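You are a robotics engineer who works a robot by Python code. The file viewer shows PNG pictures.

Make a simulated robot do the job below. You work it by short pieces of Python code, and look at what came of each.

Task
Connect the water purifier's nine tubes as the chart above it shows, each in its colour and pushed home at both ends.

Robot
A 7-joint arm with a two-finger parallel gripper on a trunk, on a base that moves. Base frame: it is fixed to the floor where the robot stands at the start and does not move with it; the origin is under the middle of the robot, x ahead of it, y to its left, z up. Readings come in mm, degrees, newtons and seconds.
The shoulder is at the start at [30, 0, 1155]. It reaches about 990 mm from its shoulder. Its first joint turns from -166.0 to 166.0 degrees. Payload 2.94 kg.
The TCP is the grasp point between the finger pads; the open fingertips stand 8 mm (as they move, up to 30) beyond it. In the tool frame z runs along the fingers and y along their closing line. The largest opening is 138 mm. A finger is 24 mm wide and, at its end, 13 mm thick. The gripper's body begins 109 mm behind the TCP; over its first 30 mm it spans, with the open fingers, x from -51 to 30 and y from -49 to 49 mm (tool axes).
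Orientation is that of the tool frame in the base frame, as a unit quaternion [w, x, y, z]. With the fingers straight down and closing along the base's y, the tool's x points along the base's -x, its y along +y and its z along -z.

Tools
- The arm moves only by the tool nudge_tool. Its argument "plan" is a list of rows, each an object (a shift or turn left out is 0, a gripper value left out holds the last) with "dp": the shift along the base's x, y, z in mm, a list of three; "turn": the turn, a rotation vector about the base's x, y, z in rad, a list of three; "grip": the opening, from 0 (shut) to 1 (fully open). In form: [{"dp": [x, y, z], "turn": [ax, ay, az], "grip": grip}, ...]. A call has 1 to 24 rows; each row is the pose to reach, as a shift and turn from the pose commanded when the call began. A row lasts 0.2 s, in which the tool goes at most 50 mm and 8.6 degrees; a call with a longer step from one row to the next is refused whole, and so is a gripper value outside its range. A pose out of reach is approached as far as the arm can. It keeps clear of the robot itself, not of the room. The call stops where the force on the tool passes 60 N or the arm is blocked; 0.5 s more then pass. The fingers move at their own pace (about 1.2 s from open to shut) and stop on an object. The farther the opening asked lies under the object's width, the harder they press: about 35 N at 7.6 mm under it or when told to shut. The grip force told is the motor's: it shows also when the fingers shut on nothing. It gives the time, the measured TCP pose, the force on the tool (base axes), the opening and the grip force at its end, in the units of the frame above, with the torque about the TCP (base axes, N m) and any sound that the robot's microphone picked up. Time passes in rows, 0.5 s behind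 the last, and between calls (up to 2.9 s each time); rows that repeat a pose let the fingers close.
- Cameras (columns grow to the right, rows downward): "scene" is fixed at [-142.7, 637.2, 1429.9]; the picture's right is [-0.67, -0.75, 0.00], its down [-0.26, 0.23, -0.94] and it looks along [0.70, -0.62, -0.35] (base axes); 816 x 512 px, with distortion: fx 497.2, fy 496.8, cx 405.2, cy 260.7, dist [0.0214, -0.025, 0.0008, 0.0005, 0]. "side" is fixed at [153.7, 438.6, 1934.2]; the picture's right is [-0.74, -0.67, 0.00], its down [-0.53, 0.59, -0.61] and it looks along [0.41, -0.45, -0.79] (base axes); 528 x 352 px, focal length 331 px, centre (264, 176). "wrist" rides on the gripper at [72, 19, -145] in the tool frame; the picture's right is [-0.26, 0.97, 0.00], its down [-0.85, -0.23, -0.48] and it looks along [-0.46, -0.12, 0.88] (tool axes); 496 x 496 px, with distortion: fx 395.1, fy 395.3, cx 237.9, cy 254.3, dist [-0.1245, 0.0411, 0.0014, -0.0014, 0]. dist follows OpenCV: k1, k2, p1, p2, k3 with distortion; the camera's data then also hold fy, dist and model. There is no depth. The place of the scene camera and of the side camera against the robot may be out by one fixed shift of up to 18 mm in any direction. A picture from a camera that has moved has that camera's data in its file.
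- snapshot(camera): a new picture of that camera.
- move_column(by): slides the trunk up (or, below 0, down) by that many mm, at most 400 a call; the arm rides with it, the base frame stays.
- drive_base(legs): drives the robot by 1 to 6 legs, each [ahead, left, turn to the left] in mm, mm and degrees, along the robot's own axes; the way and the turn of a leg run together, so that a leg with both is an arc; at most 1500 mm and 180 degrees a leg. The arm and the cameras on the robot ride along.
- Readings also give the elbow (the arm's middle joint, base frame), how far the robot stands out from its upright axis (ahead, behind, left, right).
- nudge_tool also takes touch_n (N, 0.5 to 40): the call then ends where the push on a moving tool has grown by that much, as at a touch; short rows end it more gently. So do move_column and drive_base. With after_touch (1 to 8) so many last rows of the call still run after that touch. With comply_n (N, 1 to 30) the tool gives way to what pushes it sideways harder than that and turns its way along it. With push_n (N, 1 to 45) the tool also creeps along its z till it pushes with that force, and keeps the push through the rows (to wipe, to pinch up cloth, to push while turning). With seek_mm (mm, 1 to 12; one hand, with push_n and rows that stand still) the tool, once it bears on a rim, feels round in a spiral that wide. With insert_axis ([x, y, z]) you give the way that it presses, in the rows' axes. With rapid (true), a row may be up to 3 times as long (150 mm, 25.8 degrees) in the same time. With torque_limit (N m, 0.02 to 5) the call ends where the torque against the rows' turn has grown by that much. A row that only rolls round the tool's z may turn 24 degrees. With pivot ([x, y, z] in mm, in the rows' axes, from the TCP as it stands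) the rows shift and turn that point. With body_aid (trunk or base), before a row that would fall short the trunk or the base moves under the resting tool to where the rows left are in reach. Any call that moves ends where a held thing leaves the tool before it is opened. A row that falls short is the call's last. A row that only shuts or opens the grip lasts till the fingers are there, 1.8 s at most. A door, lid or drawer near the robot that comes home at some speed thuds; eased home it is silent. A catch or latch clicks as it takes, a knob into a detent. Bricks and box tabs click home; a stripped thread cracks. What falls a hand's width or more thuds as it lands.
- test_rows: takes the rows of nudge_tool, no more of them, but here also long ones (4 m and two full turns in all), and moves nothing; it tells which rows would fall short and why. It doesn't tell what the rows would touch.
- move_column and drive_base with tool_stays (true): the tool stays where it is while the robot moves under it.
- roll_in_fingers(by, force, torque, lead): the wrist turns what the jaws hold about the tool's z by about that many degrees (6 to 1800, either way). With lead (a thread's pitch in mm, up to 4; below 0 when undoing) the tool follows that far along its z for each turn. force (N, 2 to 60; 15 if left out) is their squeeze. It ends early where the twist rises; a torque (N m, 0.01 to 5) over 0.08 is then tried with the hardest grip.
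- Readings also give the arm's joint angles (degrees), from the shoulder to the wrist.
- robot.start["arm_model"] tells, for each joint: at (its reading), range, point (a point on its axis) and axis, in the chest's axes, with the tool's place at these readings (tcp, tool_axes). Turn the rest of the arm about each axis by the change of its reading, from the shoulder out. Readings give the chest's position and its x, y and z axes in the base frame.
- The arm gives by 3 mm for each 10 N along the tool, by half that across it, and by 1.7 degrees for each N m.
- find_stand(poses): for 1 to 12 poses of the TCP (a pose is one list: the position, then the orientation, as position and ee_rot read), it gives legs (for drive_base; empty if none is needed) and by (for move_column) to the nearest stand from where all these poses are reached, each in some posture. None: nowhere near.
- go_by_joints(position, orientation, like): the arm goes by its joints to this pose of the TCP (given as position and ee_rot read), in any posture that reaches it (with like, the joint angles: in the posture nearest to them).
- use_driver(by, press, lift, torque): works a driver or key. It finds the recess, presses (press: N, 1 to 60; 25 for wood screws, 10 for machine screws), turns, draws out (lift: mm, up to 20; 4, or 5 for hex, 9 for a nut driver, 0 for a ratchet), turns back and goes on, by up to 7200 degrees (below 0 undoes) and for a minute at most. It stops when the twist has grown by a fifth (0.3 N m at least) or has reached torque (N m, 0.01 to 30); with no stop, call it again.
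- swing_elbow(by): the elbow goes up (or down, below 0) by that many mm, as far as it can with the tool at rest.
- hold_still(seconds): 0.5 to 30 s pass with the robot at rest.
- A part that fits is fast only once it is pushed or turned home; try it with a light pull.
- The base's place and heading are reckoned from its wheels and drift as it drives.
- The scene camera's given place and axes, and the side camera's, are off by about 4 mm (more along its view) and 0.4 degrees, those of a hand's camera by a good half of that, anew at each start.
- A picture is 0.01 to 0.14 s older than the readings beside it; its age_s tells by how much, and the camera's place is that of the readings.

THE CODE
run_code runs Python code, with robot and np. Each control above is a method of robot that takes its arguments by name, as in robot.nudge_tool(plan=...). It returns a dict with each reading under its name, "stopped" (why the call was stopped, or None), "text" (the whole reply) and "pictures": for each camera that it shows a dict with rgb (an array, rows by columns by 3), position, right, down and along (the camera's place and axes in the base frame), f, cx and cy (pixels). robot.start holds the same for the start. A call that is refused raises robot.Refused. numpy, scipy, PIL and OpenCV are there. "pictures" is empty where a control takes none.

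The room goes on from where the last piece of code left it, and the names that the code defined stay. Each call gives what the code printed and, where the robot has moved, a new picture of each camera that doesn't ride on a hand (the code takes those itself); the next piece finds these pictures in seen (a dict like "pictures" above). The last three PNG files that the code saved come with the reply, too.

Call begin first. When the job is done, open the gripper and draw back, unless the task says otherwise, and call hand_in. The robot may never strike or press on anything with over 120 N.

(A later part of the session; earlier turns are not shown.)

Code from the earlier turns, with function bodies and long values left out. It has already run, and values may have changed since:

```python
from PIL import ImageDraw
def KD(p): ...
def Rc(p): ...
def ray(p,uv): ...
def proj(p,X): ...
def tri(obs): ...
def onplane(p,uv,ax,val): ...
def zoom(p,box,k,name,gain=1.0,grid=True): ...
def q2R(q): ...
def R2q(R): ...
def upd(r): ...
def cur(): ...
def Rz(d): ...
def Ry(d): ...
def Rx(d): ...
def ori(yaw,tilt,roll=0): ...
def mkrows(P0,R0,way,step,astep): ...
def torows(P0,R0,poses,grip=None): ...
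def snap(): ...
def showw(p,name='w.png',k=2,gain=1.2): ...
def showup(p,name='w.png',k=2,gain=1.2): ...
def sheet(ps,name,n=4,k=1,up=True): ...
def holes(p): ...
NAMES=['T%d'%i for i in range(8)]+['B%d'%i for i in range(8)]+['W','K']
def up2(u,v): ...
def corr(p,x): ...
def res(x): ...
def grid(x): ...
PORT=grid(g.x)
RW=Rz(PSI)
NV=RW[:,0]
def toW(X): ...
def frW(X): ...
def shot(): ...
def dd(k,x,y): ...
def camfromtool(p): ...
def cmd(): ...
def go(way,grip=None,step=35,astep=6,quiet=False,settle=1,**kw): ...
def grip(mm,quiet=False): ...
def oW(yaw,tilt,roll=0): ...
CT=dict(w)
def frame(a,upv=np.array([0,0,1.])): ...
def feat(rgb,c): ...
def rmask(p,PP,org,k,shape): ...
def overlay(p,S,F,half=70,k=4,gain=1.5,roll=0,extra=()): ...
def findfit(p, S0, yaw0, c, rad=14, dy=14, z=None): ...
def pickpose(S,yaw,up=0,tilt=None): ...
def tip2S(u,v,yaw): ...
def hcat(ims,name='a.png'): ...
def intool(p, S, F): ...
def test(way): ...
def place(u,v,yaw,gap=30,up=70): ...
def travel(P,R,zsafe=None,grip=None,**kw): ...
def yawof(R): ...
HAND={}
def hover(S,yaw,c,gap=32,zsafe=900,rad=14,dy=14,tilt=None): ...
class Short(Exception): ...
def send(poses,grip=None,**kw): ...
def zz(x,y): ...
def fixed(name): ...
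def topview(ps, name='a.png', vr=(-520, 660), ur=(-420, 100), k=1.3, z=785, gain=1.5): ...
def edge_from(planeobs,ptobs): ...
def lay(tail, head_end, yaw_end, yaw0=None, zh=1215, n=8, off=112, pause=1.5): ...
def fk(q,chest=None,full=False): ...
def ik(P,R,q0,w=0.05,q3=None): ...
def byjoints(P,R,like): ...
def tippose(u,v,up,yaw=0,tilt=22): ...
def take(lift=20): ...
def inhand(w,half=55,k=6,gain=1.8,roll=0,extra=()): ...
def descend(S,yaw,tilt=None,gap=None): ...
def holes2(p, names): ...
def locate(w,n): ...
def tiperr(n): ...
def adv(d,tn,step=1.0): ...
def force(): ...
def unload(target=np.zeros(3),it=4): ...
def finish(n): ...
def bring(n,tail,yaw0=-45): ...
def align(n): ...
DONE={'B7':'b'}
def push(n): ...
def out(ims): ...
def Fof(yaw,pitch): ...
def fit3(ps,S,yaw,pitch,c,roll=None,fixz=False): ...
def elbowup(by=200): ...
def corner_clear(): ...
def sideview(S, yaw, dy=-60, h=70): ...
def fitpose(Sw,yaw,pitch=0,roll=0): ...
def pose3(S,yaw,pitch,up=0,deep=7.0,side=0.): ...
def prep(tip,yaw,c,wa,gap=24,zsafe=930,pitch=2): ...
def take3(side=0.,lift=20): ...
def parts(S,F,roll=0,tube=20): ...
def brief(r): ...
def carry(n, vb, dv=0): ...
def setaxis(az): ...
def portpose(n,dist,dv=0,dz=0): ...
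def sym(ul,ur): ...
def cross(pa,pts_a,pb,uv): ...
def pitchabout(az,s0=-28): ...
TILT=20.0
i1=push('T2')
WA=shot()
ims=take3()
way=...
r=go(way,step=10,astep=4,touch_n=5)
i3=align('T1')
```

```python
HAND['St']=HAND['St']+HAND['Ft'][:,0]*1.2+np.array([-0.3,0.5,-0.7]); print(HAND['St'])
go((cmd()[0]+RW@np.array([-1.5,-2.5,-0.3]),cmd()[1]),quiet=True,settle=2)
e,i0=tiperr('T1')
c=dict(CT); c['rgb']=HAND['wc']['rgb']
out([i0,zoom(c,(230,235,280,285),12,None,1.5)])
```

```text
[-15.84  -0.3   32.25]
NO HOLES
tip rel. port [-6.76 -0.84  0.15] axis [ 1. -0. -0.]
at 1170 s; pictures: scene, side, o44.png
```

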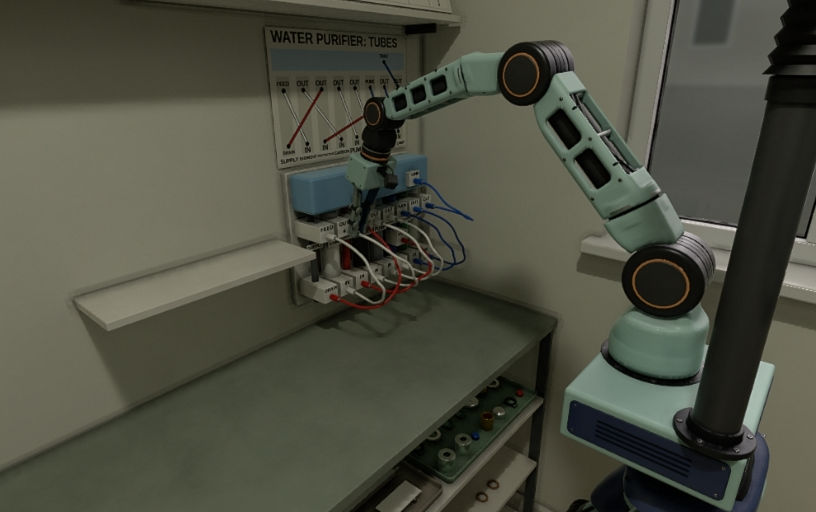

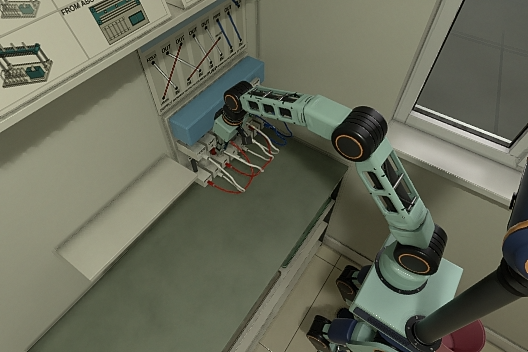

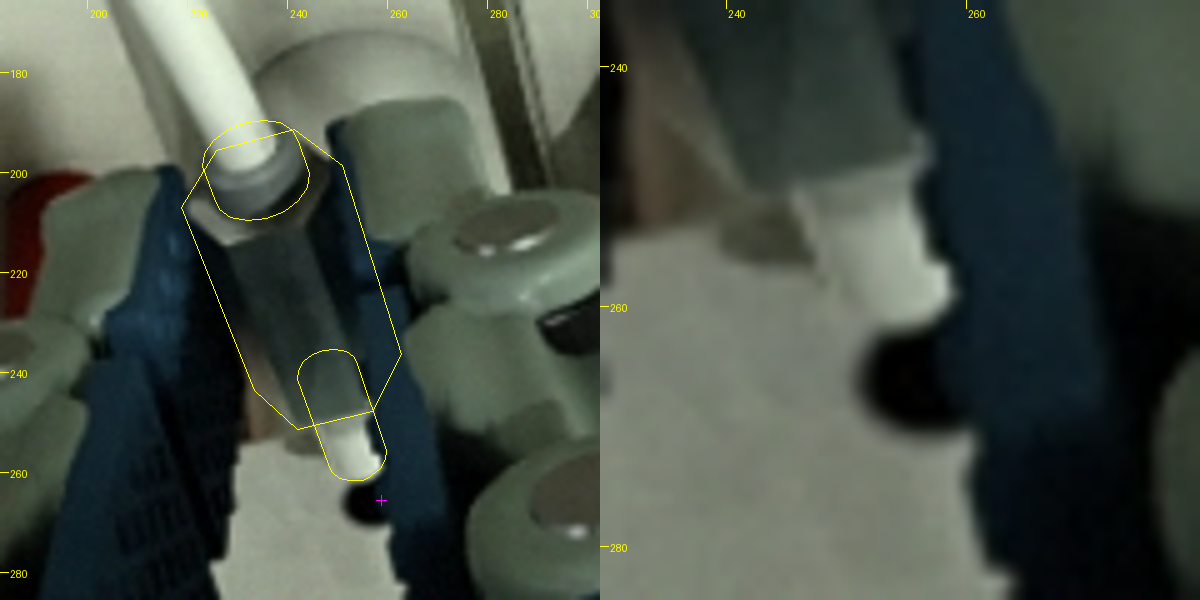

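```python
HAND['e']=np.array([-6.8,-0.1,0.1])
i1=push('T1')
go([(frW([-260,-60,1160]),oW(0,TILT))],quiet=True)
V=[]
for P,R in [((-270,-70,1075),oW(5,38)),((-280,-290,1090),oW(5,38)),((-290,-190,1020),oW(5,50))]:
    go((frW(P),R),grip=1.0,quiet=True,settle=2); V.append(shot())
print(DONE,len(DONE))
out([i1]); out([zoom(v,(0,0,496,496),2,None,1.4,grid=False).rotate(180).crop((10,60,980,992)) for v in V])
```

```text
-4.0:-0,0,1 -2.5:0,0,1 0.6:0,-0,-0 4.3:-1,-0,0 3.9:-3,1,0 7.7:-4,0,0 8.7:-3,1,-0 9.6:-4,1,-1 10.9:-9,1,0 11.0:-11,1,1 11.3:-11,2,-0 15.5:-10,3,0*snap 15.2:-11,1,1 15.4:-15,2,1
unloaded [-0.76 -0.04 -2.62] pull [ 6.22  0.56 -0.25] moved -0.2
F [-2.47  0.82  1.99]
t 1193.7 W [ -86.6  -53.7 1144.3] F [-0.  -0.2  1. ] gap 29.7 q [-3, 26, -7, 77, 5, 55, -4] elb [-524  -27 1453]  []
NO HOLES
{'B7': 'b', 'B6': 'b', 'B5': 'w', 'B4': 'w', 'B3': 'w', 'B2': 'r', 'W': 'r', 'T6': 'b', 'T5': 'b', 'T4': 'w', 'T3': 'w', 'T7': 'b', 'K': 'b', 'B0': 'r', 'B1': 'w', 'T0': 'w', 'T2': 'r', 'T1': 'w'} 18
at 1200 s; pictures: scene, side, o45.png, o46.png
```

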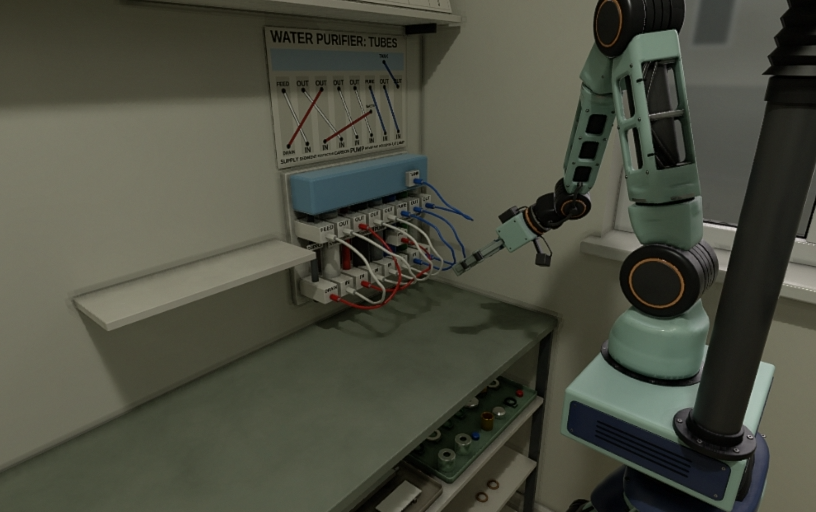

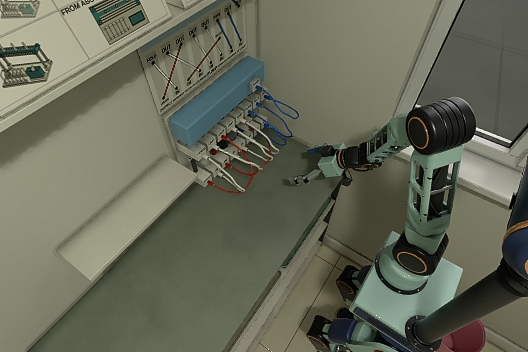

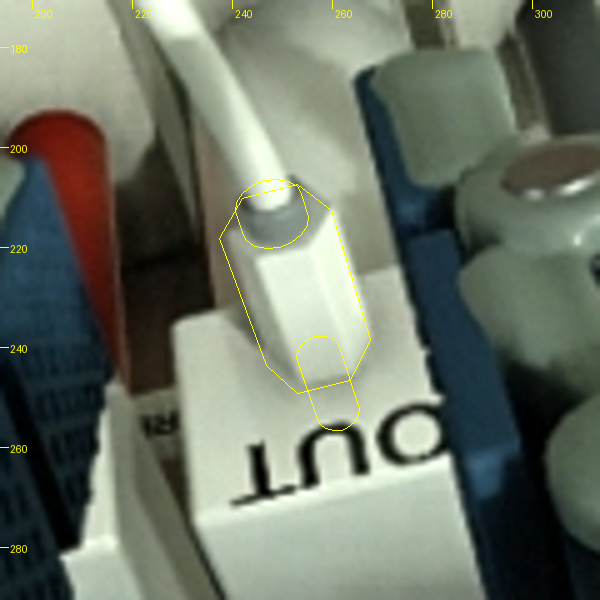

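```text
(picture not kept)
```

```python
go((frW([-280,-150,1150]),oW(0,25)),quiet=True)
go((frW([-150,-30,1180]),oW(-45,20)),quiet=True,settle=2); va=shot()
go([(frW([-240,0,1150]),oW(-45,25)),(frW([-200,70,1000]),oW(-45,40))],quiet=True,settle=2); vb=shot()
def seatview(p,k=3):
    im=zoom(p,(0,0,496,496),k,None,1.4,grid=False); d=ImageDraw.Draw(im)
    for n in NAMES:
        for s_,col_ in ((0,'yellow'),(-28,'magenta')):
            u=(proj(p,PORT[n]+NV*s_)[0]+.5)*k; d.ellipse([u[0]-1.5,u[1]-1.5,u[0]+1.5,u[1]+1.5],fill=col_)
    return im.rotate(180).crop((150,130,1488,1100))
go([(frW([-290,30,1050]),oW(-20,25)),(frW([-340,-60,1200]),oW(0,10))],grip=1.0)
upd(robot.hold_still(seconds=3))
out([seatview(va)]); out([seatview(vb)]); out([zoom(fixed('scene'),(250,10,500,330),4,None,1.5,grid=False)])
```

```text
t 1208.5 W [-338.1  -59.8 1197.8] F [-1.3 -0.4 -0.5] gap 138.1 q [-18, -8, -19, 110, -2, 68, 0] elb [-734  -50 1507]  []
at 1211 s; pictures: scene, side, o47.png, o48.png, o49.png
```

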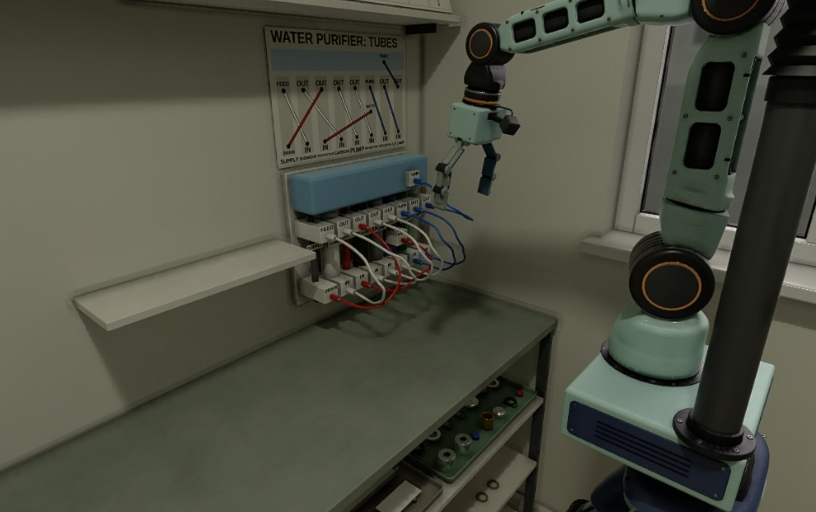

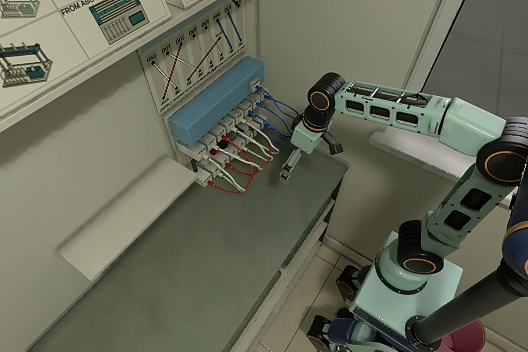

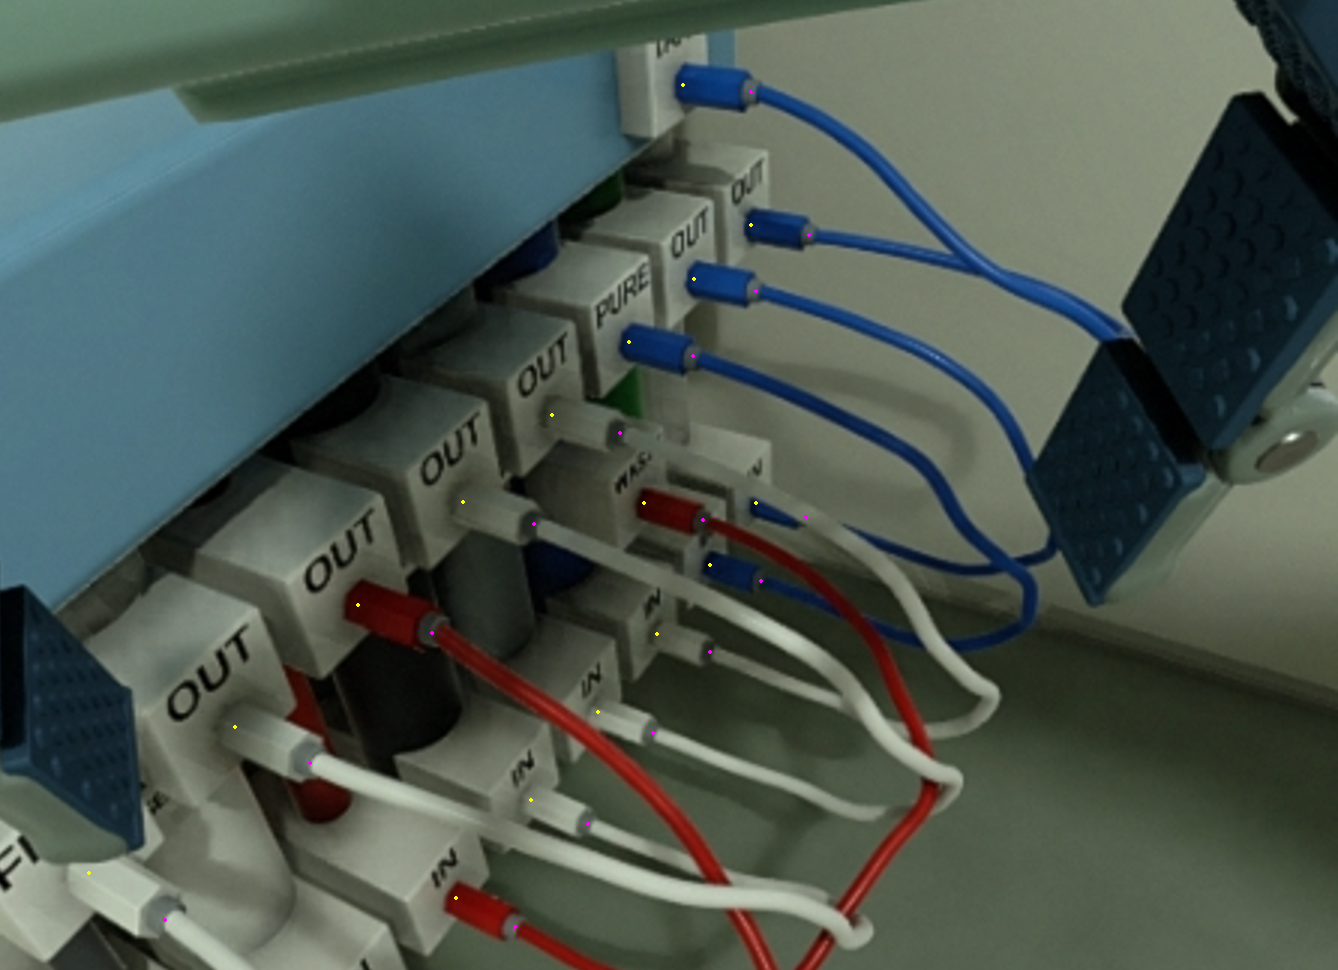

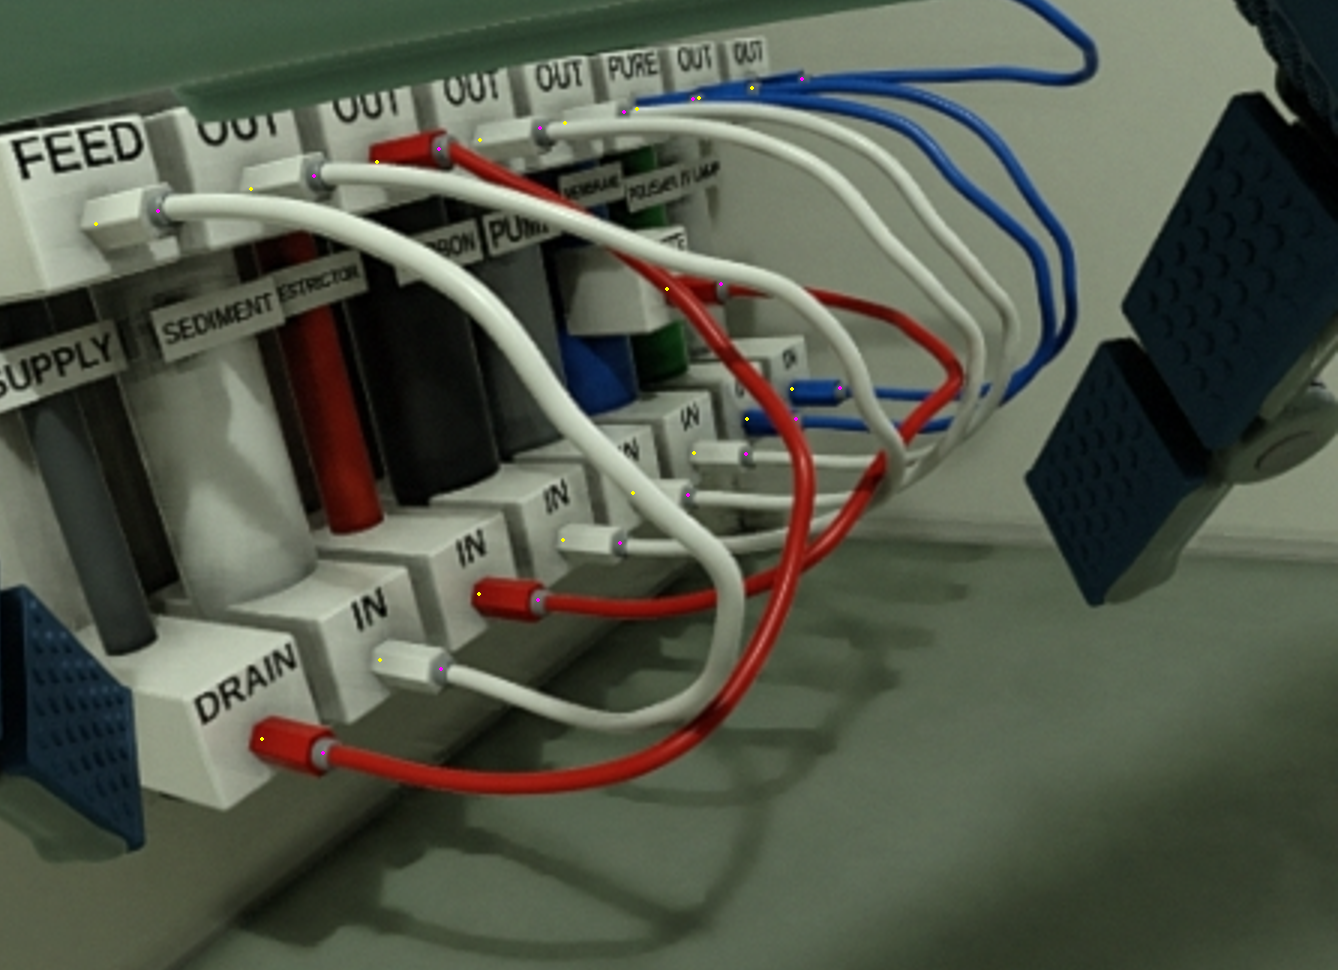

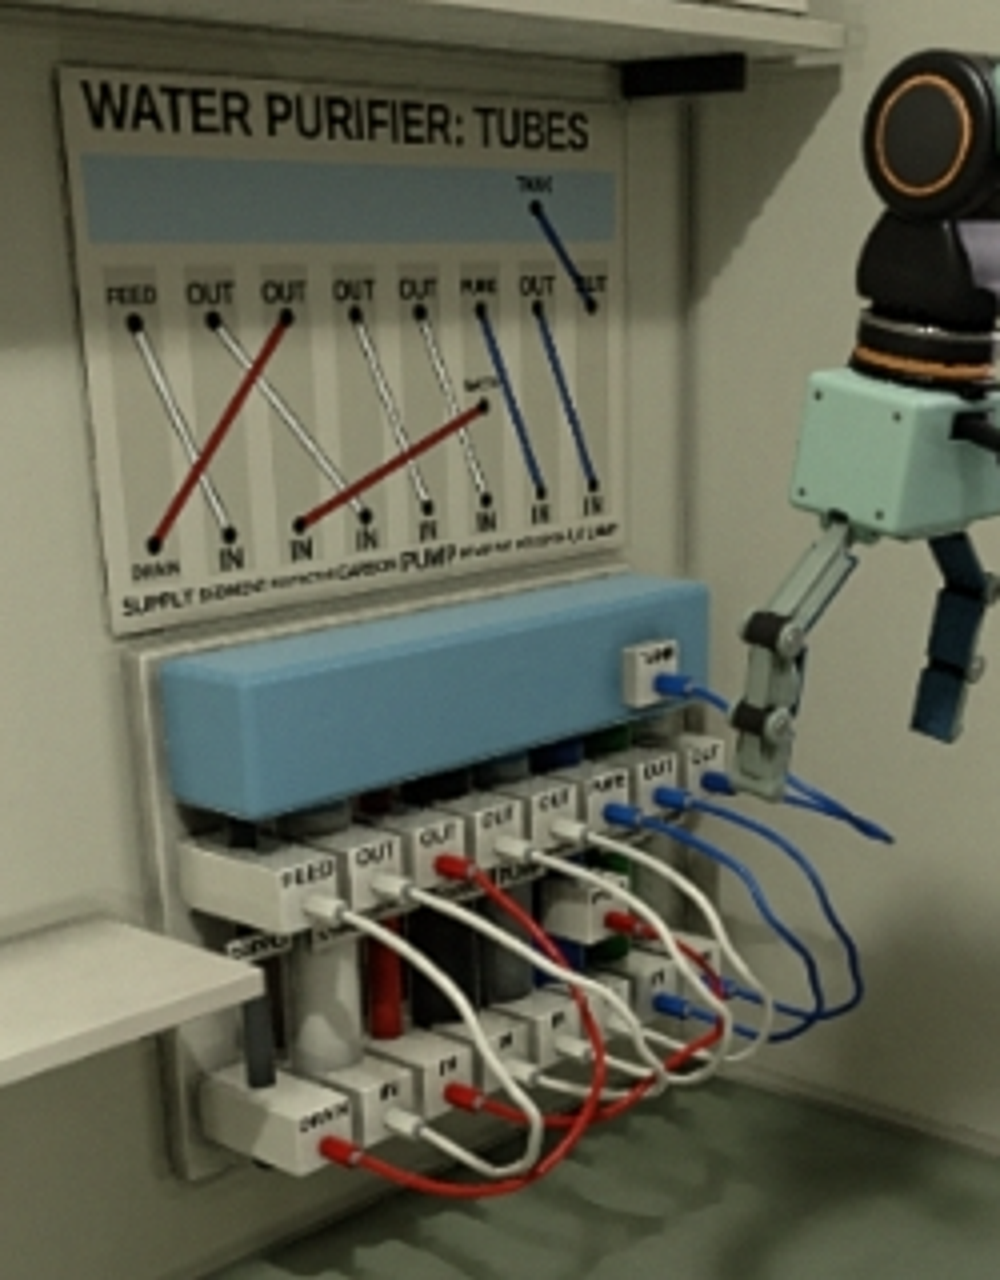

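Request:
hand_in()

```text
Handed in.
```

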